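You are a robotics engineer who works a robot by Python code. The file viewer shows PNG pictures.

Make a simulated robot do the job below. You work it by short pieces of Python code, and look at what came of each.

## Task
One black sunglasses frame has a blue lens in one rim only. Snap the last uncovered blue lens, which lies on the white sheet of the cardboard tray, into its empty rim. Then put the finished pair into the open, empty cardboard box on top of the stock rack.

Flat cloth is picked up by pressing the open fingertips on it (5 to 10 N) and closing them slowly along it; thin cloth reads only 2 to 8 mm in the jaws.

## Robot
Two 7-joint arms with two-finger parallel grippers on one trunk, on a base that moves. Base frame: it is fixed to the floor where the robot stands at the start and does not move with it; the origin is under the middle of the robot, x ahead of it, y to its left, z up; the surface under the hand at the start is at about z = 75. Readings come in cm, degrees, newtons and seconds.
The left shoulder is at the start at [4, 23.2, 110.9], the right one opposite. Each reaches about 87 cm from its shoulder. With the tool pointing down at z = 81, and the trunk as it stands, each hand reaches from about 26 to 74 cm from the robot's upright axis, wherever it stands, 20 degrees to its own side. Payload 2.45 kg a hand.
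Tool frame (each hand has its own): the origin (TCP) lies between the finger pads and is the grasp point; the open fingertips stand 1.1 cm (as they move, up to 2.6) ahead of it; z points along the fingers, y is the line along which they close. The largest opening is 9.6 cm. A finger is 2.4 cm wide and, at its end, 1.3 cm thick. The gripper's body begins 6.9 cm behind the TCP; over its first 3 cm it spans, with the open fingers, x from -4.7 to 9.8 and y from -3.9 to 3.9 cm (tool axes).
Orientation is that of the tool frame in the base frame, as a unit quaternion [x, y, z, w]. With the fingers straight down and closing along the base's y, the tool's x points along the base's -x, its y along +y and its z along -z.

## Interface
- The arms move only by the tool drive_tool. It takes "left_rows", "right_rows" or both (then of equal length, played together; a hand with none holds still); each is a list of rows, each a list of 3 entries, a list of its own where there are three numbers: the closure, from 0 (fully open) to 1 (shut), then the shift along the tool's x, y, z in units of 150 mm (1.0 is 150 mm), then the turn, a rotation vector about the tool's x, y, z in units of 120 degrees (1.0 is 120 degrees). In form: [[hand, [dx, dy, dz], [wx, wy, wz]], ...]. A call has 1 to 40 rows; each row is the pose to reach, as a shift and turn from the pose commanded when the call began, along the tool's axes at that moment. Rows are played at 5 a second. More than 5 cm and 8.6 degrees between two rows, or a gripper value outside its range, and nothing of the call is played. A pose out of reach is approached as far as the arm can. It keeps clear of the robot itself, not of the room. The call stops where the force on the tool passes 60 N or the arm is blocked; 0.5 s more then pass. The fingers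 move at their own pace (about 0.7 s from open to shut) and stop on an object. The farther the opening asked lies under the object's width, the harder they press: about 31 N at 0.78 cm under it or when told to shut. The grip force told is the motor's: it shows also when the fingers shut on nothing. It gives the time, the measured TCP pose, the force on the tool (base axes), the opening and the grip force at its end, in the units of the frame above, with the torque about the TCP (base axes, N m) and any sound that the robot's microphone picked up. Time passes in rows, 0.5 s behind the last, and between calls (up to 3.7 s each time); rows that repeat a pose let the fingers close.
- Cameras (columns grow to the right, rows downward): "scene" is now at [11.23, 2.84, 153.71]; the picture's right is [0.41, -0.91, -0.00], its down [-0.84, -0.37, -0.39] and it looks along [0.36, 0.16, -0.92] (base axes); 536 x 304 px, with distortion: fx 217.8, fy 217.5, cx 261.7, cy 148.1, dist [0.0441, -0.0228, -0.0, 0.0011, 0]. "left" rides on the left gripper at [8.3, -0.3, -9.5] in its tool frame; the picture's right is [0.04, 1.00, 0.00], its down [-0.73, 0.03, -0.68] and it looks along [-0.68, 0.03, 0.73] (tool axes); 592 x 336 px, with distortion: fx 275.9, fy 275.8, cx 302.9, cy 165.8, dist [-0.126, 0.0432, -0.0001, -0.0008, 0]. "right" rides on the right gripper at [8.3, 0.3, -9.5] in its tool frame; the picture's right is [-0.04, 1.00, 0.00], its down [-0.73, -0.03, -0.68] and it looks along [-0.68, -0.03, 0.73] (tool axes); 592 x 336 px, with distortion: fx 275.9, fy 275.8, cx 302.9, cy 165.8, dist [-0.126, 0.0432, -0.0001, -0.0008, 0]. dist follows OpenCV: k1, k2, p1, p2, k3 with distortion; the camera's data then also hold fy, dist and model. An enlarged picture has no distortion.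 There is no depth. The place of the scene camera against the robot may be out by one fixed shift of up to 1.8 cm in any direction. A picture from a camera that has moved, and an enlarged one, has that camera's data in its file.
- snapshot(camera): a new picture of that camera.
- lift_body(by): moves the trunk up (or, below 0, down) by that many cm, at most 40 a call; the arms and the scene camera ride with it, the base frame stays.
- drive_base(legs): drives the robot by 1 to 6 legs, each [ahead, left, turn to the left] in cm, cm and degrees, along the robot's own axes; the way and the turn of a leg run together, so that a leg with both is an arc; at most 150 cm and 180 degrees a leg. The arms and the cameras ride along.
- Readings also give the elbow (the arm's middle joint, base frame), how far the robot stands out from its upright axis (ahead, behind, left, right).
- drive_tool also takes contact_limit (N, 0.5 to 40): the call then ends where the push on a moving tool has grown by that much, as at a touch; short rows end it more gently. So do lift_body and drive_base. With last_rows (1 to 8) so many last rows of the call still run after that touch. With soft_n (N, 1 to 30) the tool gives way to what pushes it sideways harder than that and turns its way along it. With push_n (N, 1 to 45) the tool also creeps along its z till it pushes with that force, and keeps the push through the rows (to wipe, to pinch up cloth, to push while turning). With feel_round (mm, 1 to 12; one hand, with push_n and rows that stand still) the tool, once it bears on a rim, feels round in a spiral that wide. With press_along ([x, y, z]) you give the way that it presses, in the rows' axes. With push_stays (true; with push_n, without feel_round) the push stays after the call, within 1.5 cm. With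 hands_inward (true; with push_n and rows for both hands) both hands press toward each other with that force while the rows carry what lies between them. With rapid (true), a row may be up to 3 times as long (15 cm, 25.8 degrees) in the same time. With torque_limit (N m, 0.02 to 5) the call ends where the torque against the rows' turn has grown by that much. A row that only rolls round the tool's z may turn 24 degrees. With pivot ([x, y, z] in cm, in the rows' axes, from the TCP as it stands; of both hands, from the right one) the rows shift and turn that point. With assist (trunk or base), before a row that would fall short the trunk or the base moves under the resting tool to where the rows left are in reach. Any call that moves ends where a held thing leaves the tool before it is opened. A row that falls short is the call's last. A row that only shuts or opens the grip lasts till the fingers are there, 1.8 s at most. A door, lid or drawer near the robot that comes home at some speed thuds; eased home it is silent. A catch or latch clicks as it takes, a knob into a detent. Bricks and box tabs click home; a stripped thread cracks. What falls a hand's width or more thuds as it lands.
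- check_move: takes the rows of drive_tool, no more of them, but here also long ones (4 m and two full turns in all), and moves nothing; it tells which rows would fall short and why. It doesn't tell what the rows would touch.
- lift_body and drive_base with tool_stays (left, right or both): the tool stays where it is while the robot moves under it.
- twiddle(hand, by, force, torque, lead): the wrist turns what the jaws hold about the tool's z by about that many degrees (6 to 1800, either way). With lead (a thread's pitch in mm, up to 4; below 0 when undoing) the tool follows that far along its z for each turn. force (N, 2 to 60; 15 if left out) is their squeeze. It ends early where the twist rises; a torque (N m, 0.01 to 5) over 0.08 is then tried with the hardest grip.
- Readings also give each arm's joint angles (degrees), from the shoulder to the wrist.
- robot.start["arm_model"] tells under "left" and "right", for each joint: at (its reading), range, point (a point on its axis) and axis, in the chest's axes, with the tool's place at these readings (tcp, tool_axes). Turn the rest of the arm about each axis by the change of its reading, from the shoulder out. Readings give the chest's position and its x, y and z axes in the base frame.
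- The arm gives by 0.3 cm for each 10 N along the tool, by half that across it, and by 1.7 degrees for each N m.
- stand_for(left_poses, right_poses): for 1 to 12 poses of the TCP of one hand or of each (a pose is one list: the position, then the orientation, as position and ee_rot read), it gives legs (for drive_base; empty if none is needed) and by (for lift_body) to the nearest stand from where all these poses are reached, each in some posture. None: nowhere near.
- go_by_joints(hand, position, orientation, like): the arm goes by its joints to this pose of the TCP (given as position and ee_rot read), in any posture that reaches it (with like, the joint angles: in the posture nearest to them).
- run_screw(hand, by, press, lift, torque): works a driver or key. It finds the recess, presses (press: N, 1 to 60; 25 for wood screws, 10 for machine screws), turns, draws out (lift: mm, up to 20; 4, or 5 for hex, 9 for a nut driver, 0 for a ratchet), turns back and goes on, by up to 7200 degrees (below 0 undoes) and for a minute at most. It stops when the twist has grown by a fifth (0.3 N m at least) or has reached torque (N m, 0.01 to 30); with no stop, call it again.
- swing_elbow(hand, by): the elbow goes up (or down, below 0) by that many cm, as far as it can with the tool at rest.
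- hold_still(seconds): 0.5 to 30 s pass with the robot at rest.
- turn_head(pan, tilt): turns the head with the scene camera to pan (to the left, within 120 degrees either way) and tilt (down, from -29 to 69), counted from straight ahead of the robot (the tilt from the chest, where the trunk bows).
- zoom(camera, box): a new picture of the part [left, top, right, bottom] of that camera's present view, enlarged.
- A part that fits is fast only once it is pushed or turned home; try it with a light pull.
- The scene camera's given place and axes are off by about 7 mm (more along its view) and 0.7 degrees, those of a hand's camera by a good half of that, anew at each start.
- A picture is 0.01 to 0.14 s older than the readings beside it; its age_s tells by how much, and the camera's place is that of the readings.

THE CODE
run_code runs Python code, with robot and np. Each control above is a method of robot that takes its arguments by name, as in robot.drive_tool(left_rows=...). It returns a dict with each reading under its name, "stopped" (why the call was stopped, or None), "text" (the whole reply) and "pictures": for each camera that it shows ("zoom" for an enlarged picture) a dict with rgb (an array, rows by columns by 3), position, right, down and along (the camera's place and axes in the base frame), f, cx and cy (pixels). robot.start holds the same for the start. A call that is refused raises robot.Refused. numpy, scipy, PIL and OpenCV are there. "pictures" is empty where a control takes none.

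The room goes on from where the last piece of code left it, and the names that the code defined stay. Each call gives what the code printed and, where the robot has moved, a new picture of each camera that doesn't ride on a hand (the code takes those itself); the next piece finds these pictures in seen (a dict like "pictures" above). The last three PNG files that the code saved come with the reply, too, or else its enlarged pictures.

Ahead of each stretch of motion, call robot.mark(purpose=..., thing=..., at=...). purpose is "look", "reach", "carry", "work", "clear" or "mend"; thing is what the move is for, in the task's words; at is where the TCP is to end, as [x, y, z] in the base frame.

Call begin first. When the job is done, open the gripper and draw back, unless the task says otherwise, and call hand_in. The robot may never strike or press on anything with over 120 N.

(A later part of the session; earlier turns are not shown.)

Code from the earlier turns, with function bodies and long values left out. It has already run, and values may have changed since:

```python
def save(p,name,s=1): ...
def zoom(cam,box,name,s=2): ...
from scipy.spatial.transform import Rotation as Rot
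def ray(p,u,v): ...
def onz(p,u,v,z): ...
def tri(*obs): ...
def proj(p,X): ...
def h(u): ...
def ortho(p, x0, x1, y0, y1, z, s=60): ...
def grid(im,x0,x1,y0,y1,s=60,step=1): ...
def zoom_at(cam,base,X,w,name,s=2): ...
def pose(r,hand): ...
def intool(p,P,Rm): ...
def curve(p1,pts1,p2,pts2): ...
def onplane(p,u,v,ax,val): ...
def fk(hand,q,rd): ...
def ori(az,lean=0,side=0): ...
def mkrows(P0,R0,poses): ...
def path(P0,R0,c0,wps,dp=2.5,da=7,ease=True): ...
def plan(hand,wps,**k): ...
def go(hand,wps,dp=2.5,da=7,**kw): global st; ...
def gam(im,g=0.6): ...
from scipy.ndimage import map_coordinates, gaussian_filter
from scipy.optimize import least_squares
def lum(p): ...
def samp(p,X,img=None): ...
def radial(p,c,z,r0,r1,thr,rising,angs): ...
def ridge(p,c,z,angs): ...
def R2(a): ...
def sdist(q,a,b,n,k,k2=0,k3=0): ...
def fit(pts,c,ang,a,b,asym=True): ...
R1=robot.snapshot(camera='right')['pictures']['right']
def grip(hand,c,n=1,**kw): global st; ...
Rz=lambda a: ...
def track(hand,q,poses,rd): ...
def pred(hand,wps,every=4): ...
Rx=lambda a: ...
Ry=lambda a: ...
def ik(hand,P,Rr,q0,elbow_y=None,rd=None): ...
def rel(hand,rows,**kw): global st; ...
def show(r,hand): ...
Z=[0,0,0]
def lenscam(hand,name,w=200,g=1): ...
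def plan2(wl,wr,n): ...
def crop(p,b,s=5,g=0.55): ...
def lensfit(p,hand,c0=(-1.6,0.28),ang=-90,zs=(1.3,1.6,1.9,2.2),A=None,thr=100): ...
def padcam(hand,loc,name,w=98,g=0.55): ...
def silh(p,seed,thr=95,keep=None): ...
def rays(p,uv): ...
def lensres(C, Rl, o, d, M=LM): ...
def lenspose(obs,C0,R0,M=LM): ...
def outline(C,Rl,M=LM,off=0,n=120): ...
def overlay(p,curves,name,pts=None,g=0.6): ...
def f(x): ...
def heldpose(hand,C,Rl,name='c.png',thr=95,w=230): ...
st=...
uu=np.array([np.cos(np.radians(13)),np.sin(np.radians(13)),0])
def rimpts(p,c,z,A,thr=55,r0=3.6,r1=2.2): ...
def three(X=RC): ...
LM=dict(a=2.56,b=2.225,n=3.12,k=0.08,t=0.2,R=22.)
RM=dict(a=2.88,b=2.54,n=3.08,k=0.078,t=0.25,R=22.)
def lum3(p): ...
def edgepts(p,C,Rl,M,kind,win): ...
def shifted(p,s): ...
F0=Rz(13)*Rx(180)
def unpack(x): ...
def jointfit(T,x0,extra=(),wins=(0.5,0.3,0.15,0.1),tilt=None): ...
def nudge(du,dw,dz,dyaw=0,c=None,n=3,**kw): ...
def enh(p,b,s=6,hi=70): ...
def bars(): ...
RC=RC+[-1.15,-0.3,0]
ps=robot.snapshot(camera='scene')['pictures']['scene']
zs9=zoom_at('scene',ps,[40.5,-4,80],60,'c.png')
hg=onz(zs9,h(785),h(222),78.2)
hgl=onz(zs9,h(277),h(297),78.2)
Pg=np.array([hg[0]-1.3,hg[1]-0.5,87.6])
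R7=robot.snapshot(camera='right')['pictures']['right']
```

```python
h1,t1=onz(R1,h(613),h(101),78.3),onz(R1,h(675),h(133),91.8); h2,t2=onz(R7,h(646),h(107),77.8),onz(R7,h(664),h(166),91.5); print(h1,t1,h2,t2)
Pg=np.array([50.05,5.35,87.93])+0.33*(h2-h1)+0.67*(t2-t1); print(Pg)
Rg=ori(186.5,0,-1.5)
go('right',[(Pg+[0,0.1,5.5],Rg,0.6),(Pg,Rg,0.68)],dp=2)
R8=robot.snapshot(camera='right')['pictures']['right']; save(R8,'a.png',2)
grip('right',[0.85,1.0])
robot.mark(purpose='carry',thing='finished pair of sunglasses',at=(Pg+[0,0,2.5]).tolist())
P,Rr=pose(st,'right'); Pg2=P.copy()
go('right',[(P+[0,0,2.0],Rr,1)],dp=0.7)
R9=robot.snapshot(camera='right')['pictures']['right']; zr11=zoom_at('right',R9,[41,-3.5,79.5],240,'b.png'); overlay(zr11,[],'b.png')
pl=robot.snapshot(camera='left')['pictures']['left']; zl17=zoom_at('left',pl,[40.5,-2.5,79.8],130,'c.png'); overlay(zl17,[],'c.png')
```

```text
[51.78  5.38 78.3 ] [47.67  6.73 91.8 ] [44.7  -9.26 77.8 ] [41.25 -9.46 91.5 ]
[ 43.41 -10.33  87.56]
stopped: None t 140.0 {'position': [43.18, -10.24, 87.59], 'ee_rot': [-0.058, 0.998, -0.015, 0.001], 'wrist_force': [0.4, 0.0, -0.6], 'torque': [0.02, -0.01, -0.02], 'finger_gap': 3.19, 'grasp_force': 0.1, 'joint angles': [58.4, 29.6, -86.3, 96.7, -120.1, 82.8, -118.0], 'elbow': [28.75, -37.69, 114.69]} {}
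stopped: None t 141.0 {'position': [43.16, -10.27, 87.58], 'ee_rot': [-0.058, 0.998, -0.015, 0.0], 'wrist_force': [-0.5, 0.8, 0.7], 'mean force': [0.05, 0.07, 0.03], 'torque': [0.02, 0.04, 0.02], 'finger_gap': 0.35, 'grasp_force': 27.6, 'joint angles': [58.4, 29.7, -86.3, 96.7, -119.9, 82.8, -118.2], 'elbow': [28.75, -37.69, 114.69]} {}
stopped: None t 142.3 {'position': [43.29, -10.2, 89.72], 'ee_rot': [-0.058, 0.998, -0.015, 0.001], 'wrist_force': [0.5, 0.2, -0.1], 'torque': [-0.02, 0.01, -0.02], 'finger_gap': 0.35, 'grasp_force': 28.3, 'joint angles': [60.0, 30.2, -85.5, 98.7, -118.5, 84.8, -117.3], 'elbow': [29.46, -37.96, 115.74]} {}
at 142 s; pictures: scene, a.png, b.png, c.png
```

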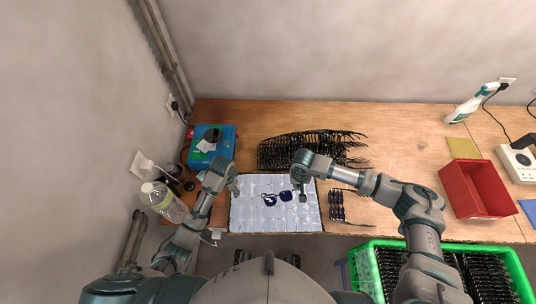

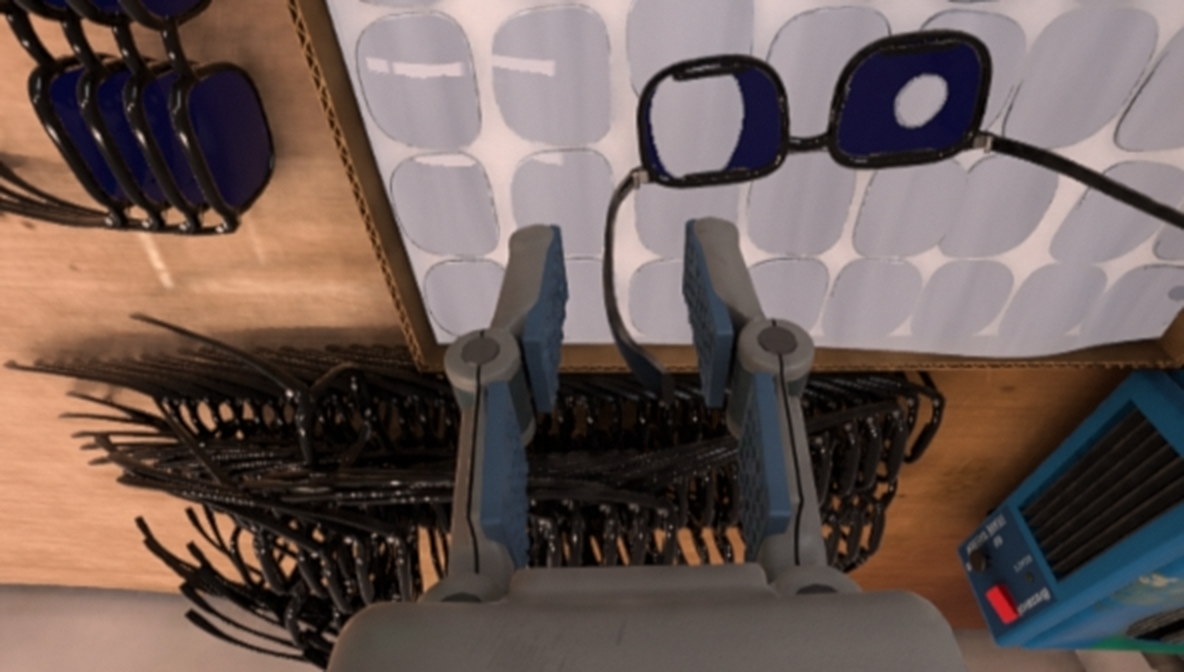

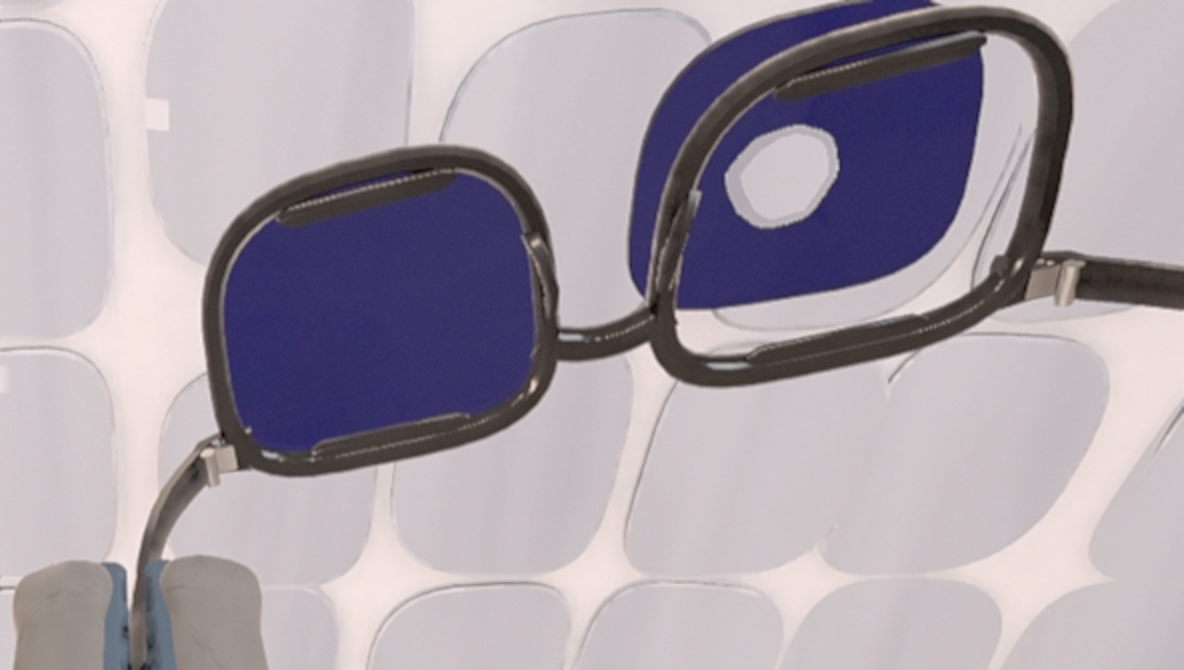

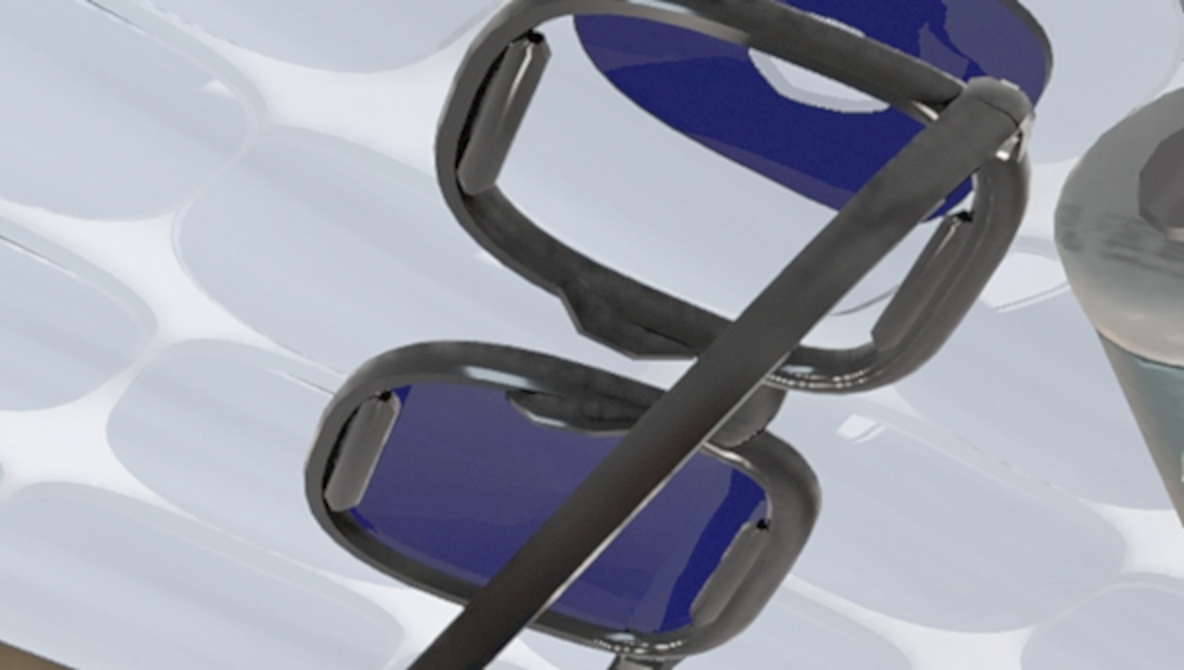

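```python
robot.mark(purpose='mend',thing='sunglasses frame, back over the blue lens',at=Pg2.tolist())
go('right',[(Pg2+[0,0,0.65],Rr,1)],dp=0.6)
RC=np.array([40.6,-0.1,77.6])
def three2():
    pr=robot.snapshot(camera='right')['pictures']['right']; a=zoom_at('right',pr,RC+[0,-.3,0],130,'a.png'); overlay(a,[],'a.png')
    pl=robot.snapshot(camera='left')['pictures']['left']; b=zoom_at('left',pl,RC+[0,0,.3],110,'b.png'); overlay(b,[],'b.png',g=.7)
    ps=robot.snapshot(camera='scene')['pictures']['scene']; c=zoom_at('scene',ps,RC+[-.6,-.5,0],30,'c.png'); overlay(c,[],'c.png',g=.7)
    return a,b,c
T15=three2()
```

```text
stopped: None t 143.6 {'position': [43.18, -10.15, 87.97], 'ee_rot': [-0.058, 0.998, -0.015, 0.001], 'wrist_force': [0.3, -0.4, 0.3], 'torque': [-0.02, 0.0, 0.01], 'finger_gap': 0.35, 'grasp_force': 28.1, 'joint angles': [58.9, 29.8, -86.2, 97.2, -119.5, 83.2, -117.9], 'elbow': [28.83, -37.59, 115.22]} {}
at 144 s; pictures: scene, a.png, b.png, c.png
```

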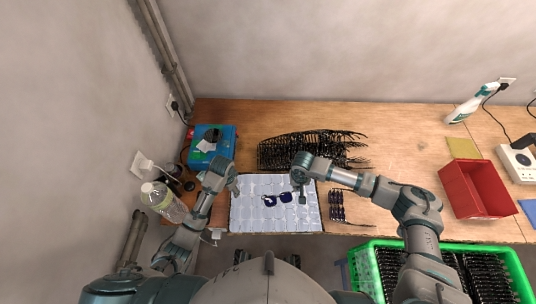

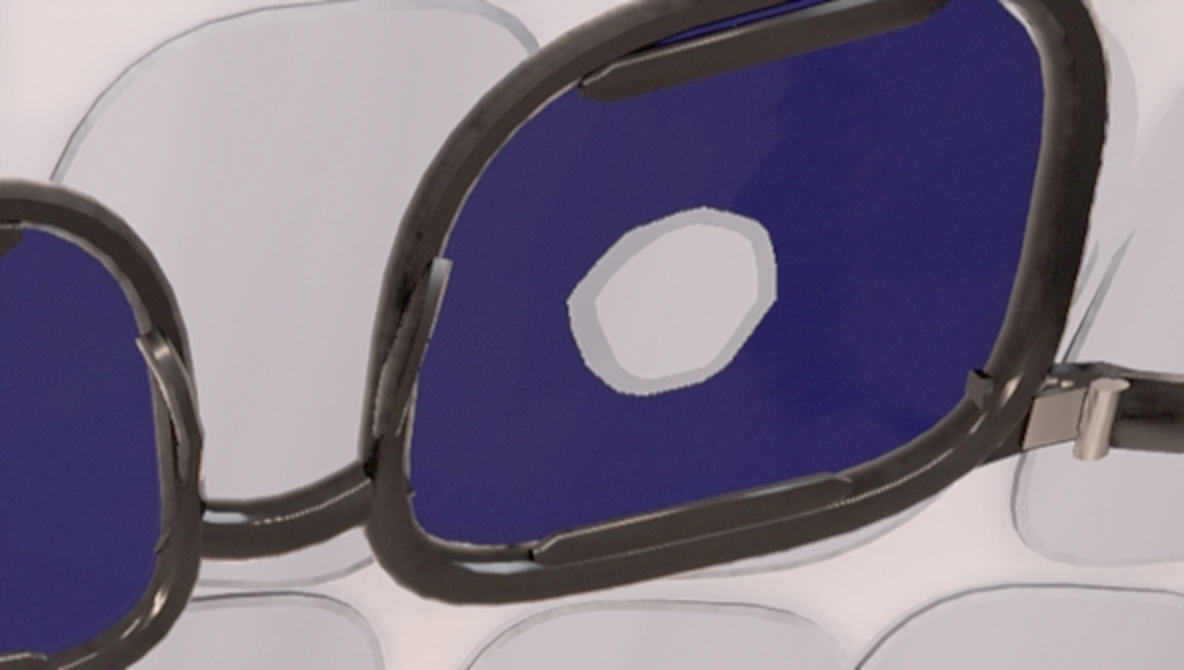

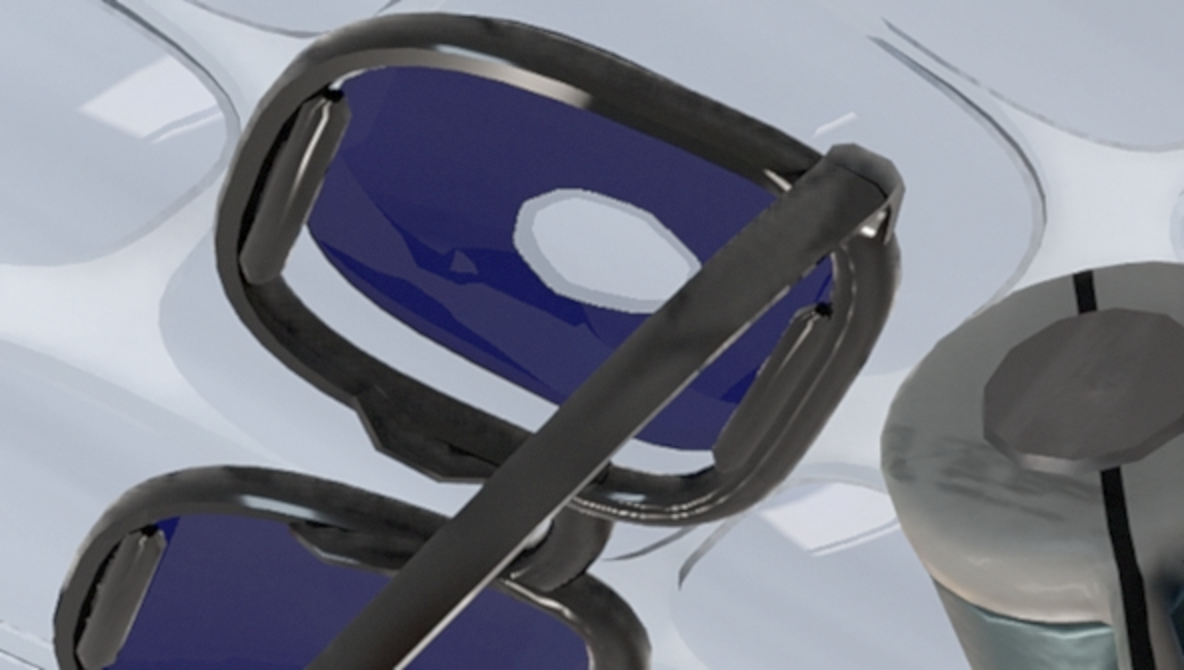

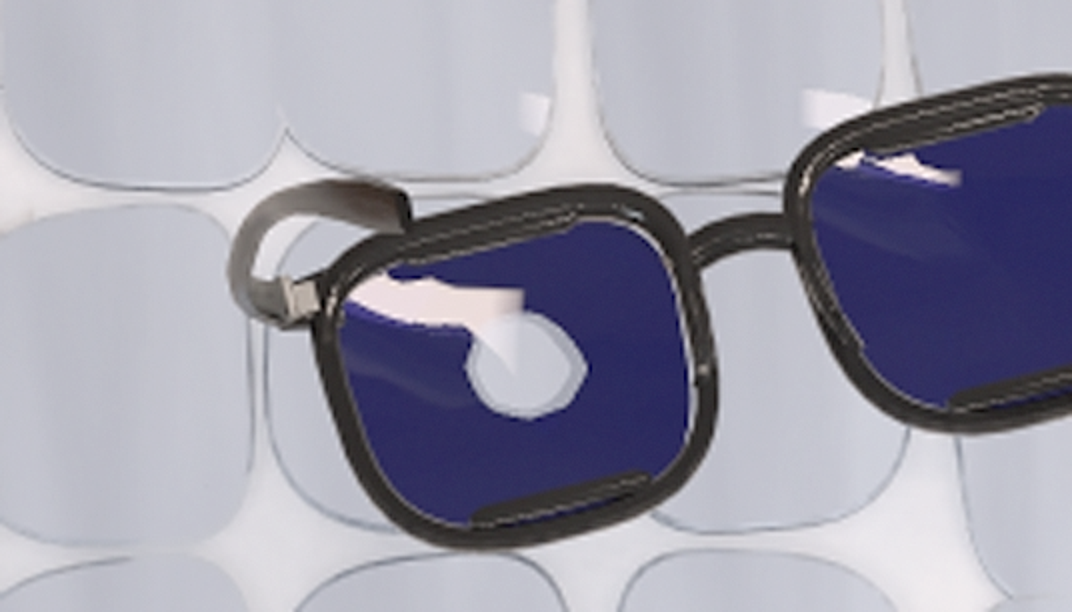

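```python
print(st['text'])
three2()
```

```text
t: 143.6
left_position: [40.98, 17.5, 86.05]
left_ee_rot: [0.299, 0.954, 0.0, -0.001]
left_wrist_force: [0.2, -0.2, 0.1]
left_torque: [0.01, 0.01, 0.03]
left_finger_gap: 6.13
left_grasp_force: 0.1
left_joint angles: [12.3, 10.5, -19.2, 103.1, 14.6, -110.6, -12.4]
left_elbow: [12.01, 28.31, 98.64]
right_position: [43.18, -10.15, 87.97]
right_ee_rot: [-0.058, 0.998, -0.015, 0.001]
right_wrist_force: [0.3, -0.4, 0.3]
right_torque: [-0.02, 0.0, 0.01]
right_finger_gap: 0.35
right_grasp_force: 28.1
right_joint angles: [58.9, 29.8, -86.2, 97.2, -119.5, 83.2, -117.9]
right_elbow: [28.83, -37.59, 115.22]
right joints allow a turn about the tool's z of: [320.0, -60.0]
trunk travel left (down, up): [-47.8, 8.9]
robot x, y, heading: [0.13, 0.29, -0.0]
stands out: [48.0, 27.6, 35.0, 44.3]
chest position: [0.51, -0.03, 131.02]
chest axes: [[1.0, 0.0, -0.007], [0.0, 1.0, 0.0001], [0.007, -0.0001, 1.0]]
head pan, tilt: [5.1, 58.1]
at 144 s; pictures: a.png, b.png, c.png
```

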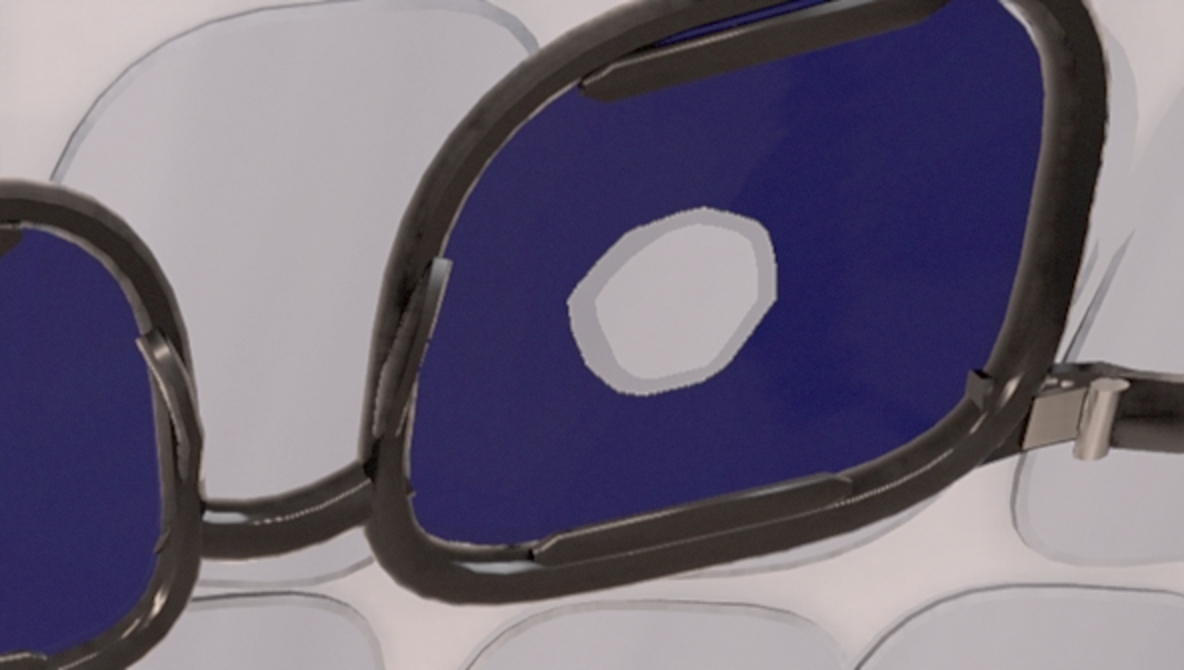

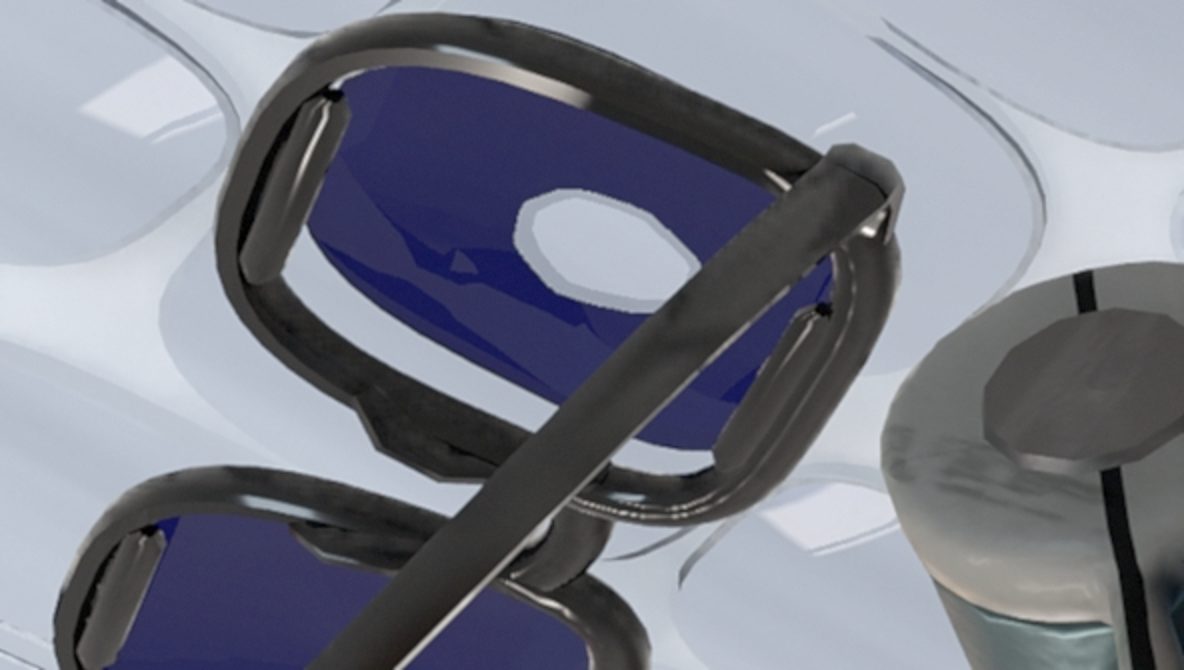

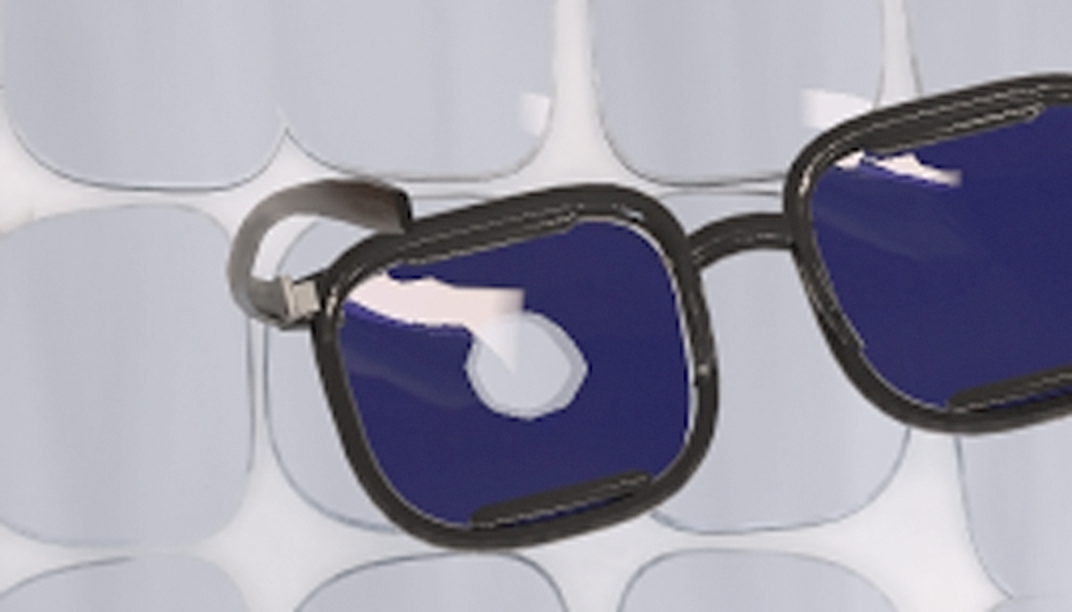

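```python
ps=robot.snapshot(camera='scene')['pictures']['scene']
c=zoom_at('scene',ps,RC+[0,-3,0],60,'c.png')
pr=robot.snapshot(camera='right')['pictures']['right']; a=zoom_at('right',pr,RC+[0,-3,0],330,'a.png'); overlay(a,[],'a.png')
pl=robot.snapshot(camera='left')['pictures']['left']; b=zoom_at('left',pl,RC+[0,-2,.3],180,'b.png'); overlay(b,[],'b.png',g=.7)
```

```text
at 144 s; pictures: c.png, a.png, b.png
```

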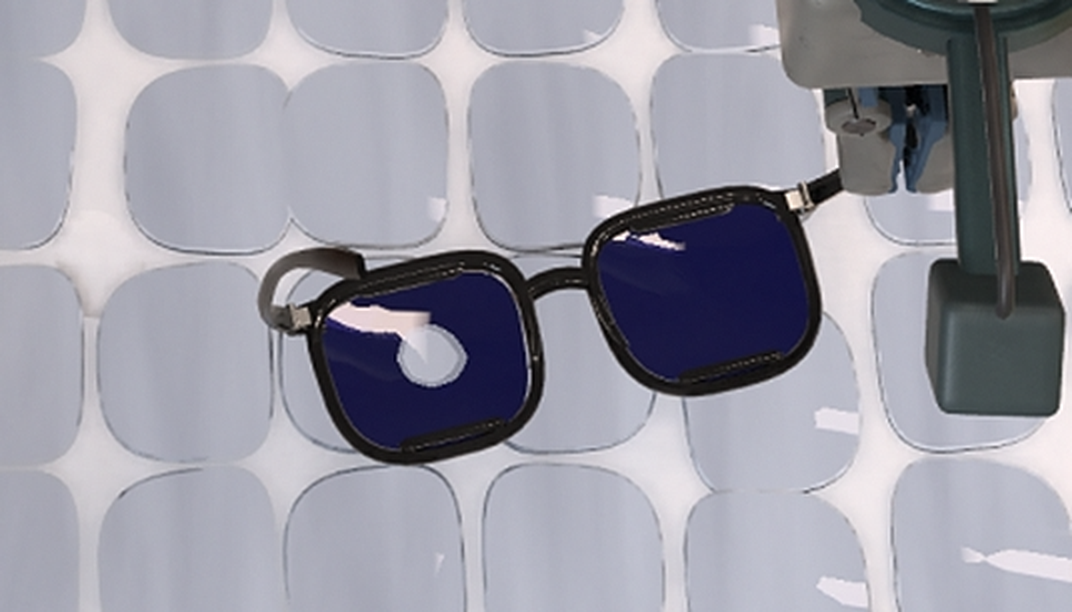

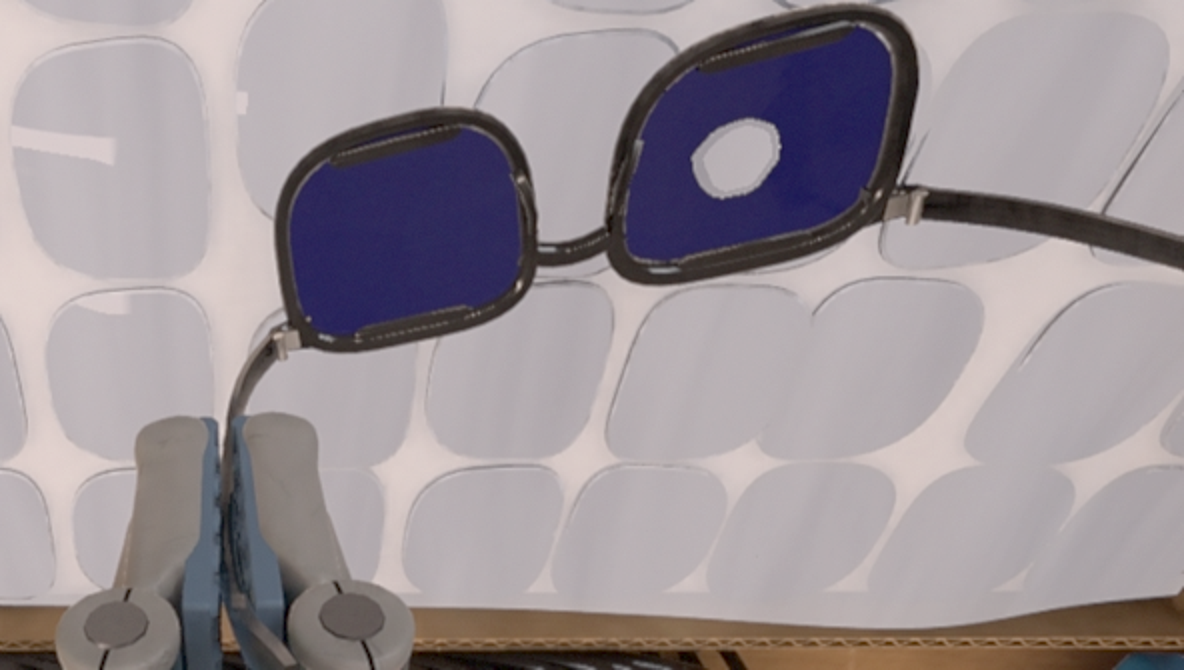

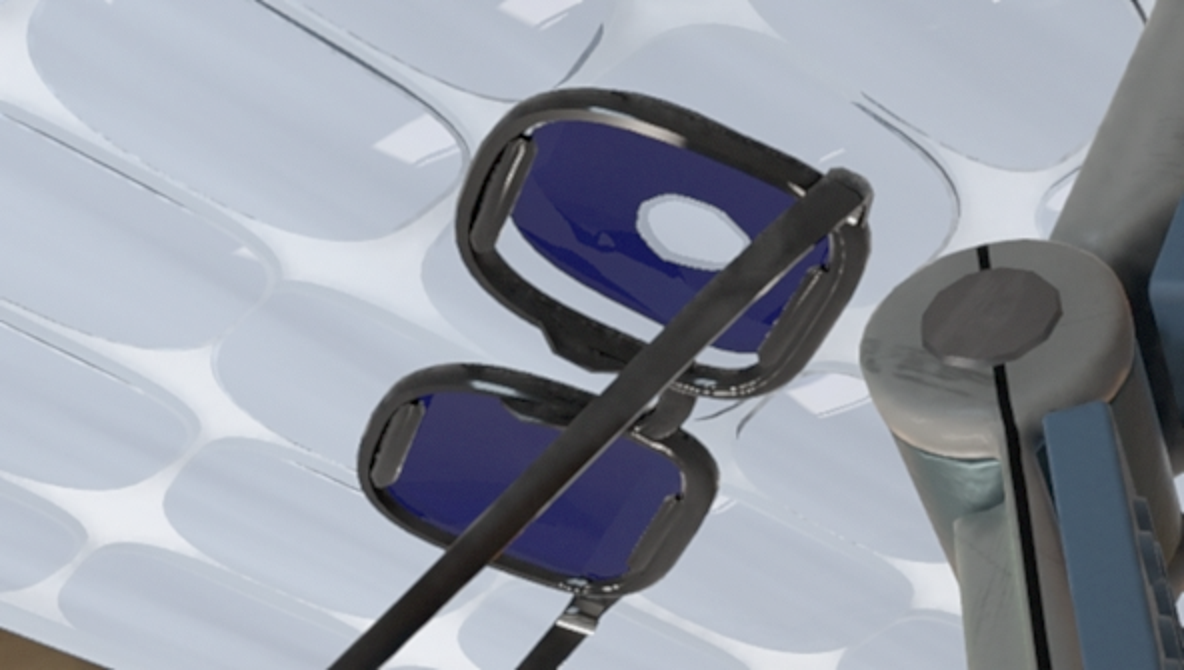

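```python
pr=robot.snapshot(camera='right')['pictures']['right']; a=zoom_at('right',pr,RC+[-.5,-.3,0],170,'a.png')
pl=robot.snapshot(camera='left')['pictures']['left']; b=zoom_at('left',pl,RC+[0,0,.3],120,'b.png')
ps=robot.snapshot(camera='scene')['pictures']['scene']; c=zoom_at('scene',ps,RC+[-.6,-.5,0],32,'c.png')
T=(a,b,c)
print(F0.as_matrix())
xi=np.r_[40.6,-0.3,77.5,0,0,0.07, 40.6,-0.15,77.2,0,0,0.02, 0,0,0, 0.9,0,0]
for i,n in enumerate(('a.png','b.png','c.png')):
    Cr,Rr,Cl,Rl,S=unpack(xi); overlay(shifted(T[i],S[i]),[outline(Cr,Rr,RM),outline(Cl,Rl,LM)],n)
```

```text
[[ 0.97  0.22  0.  ]
 [ 0.22 -0.97 -0.  ]
 [ 0.    0.   -1.  ]]
at 144 s; pictures: a.png, b.png, c.png
```

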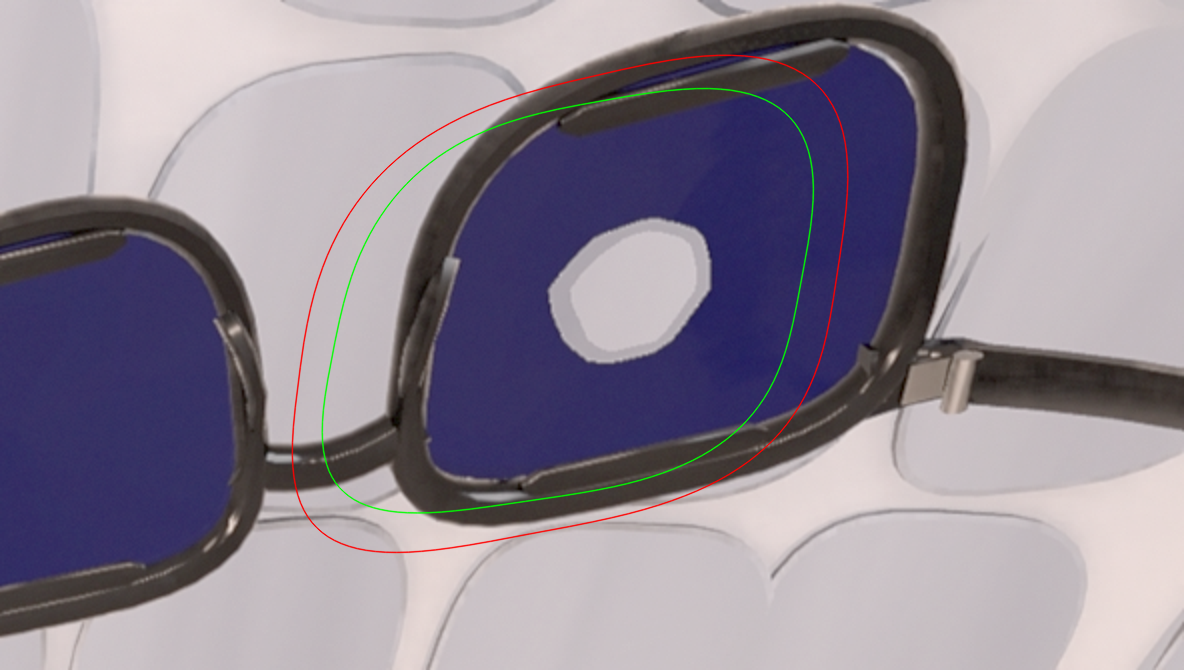

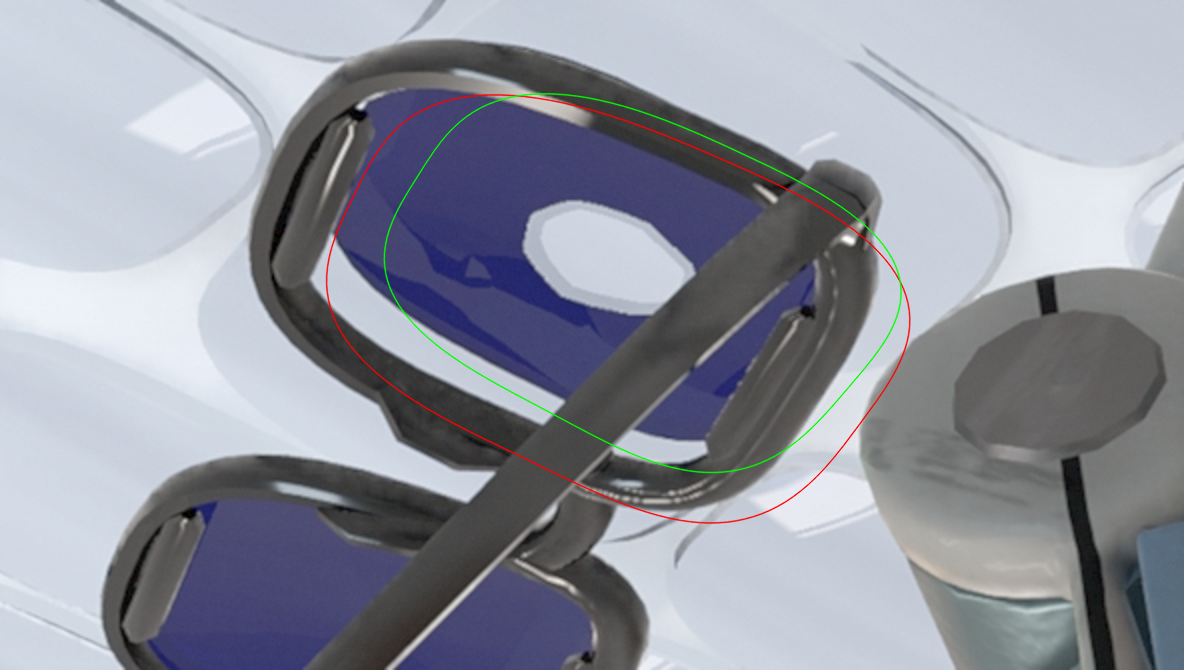

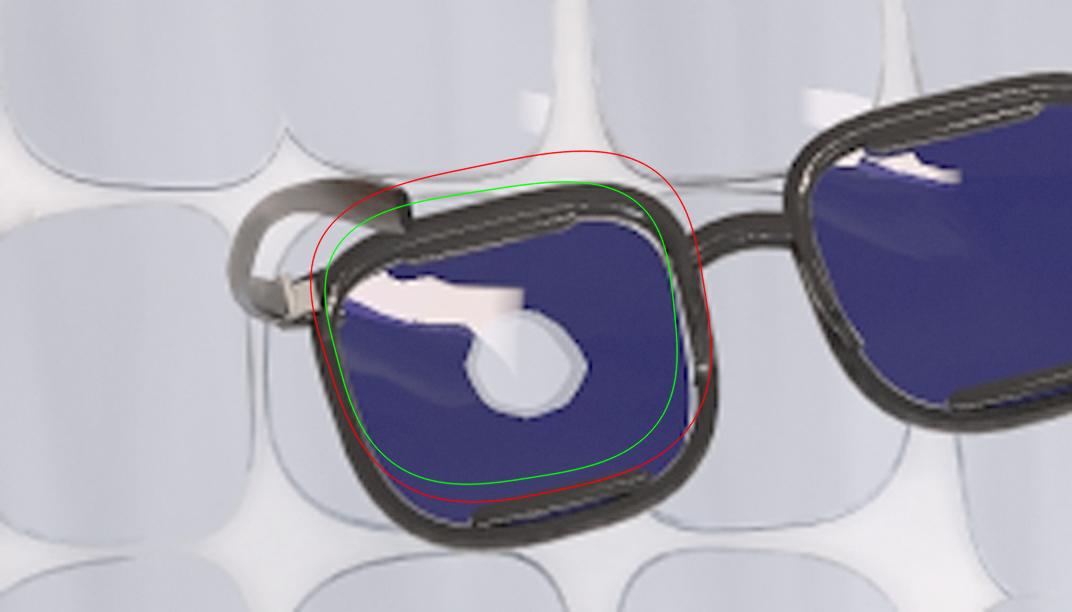

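```python
xi=np.r_[40.2,0.85,77.5,0,0,0.07, 40.2,0.95,77.1,0,0,0.02, 0.4,0.75,0, 1.05,1.3,0]
xk=jointfit(T,xi)
```

```text
[(0, 'rim', 117), (0, 'lens', 0), (1, 'rim', 66), (1, 'lens', 21), (2, 'rim', 137), (2, 'lens', 0)] 0.0074964860930492785
rim [40.14  0.74 77.36] [-0.53  0.39  5.45] lens [39.88  2.1  77.6 ] [ 0.01 -0.03  2.7 ] S [ 0.35  0.27 -0.82] [ 1.5   1.13 -1.49]
du,dw,dz 0.048 1.384 0.247 dyaw -2.75
at 144 s; pictures: a.png, b.png, c.png
```

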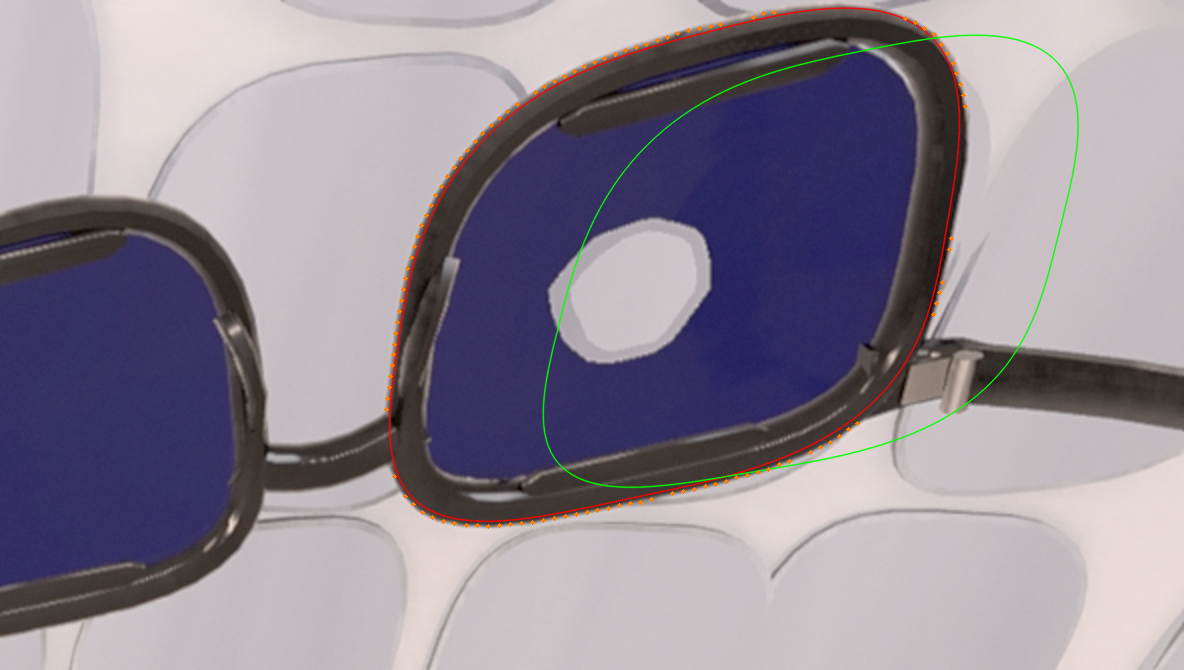

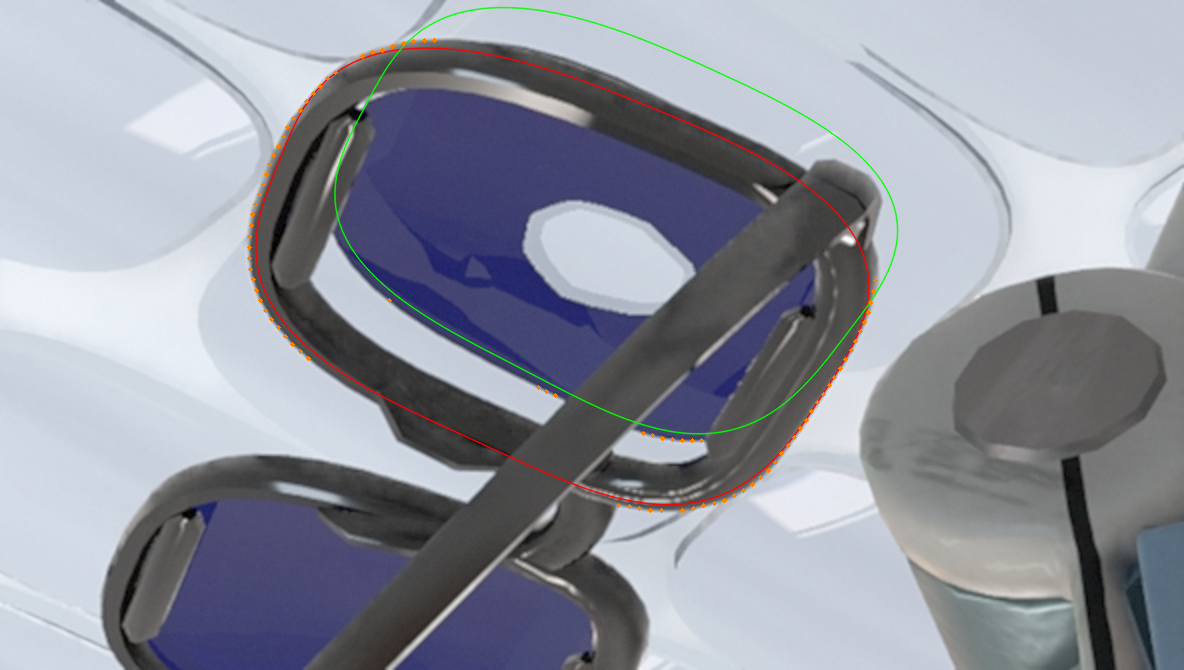

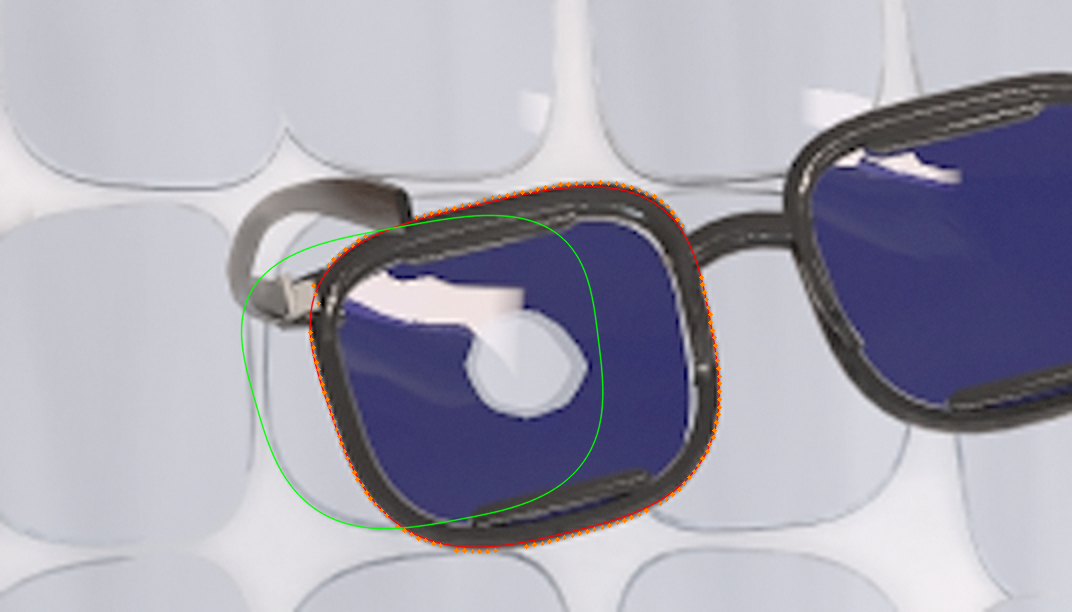

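```python
def blueedge(p,guess,win=10):
    I=np.asarray(p['rgb']).astype(float); g=np.array(guess,float)/2-0.25
    s=np.r_[0,np.cumsum(np.linalg.norm(np.diff(g,axis=0),axis=1))]; t=np.linspace(0,s[-1],int(s[-1]/4))
    q=np.stack([np.interp(t,s,g[:,i]) for i in (0,1)],1); tg=np.gradient(q,axis=0); nn=np.c_[tg[:,1],-tg[:,0]]; nn/=np.linalg.norm(nn,axis=1)[:,None]; out=[]
    for qq,n in zip(q,nn):
        rr=np.arange(-win/2,win/2,.1); B=map_coordinates(I[...,2]-I[...,1],[qq[1]+rr*n[1],qq[0]+rr*n[0]],order=1)
        L=map_coordinates(I[...,1],[qq[1]+rr*n[1],qq[0]+rr*n[0]],order=1)
        if B[0]<B[-1]: rr,B,L=rr[::-1],B[::-1],L[::-1]
        js=np.nonzero(L>(L[0]+L.max())/2)[0]
        if L.max()-L[0]>30: out.append(qq+rr[js[0]]*n)
    return np.array(out)
eb=np.r_[blueedge(b,[(336,242),(350,265),(375,290),(400,308),(450,340),(500,368),(555,394)]),blueedge(b,[(642,433),(680,440),(702,440)])]
ec=blueedge(c,[(625,225),(650,240),(670,270),(680,310),(688,360),(689,400),(686,435)])
Cr,Rr,_,_,S=unpack(xk)
for tilt in (0,5,-5):
    def f(y):
        Rl=Rot.from_rotvec(uu*np.radians(tilt))*Rot.from_rotvec([0,y[4],y[3]])*F0; r=[]
        for i,e in ((1,eb),(2,ec)):
            o,d=rays(T[i],e); r.append(lensres(y[:3],Rl,o+S[i],d,LM))
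        return np.r_[np.concatenate(r),y[4]*.5]
    s=least_squares(f,np.r_[Cr-[0,0,.5],0.03,0]); y=s.x; d=y[:3]-Cr
    print(tilt,y[:3],np.degrees(y[3:]),'du,dw,dz',Rr.inv().apply(d)*[1,-1,-1],np.std(s.fun))
    if tilt==0:
        Rl=Rot.from_rotvec([0,y[4],y[3]])*F0
        for i,n in enumerate(('a.png','b.png','c.png')): overlay(shifted(T[i],S[i]),[outline(Cr,Rr,RM),outline(y[:3],Rl,LM)],n,[None,eb,ec][i])
```

```text
0 [40.22  0.81 76.67] [ 3.75 -0.17] du,dw,dz [ 0.1   0.05 -0.69] 0.020473362590842425
5 [40.21  0.81 76.87] [ 4.02 -0.53] du,dw,dz [ 0.09  0.05 -0.48] 0.011265081029949458
-5 [40.23  0.8  76.46] [3.33 0.34] du,dw,dz [ 0.11  0.03 -0.89] 0.030160735468645082
at 144 s; pictures: a.png, b.png, c.png
```

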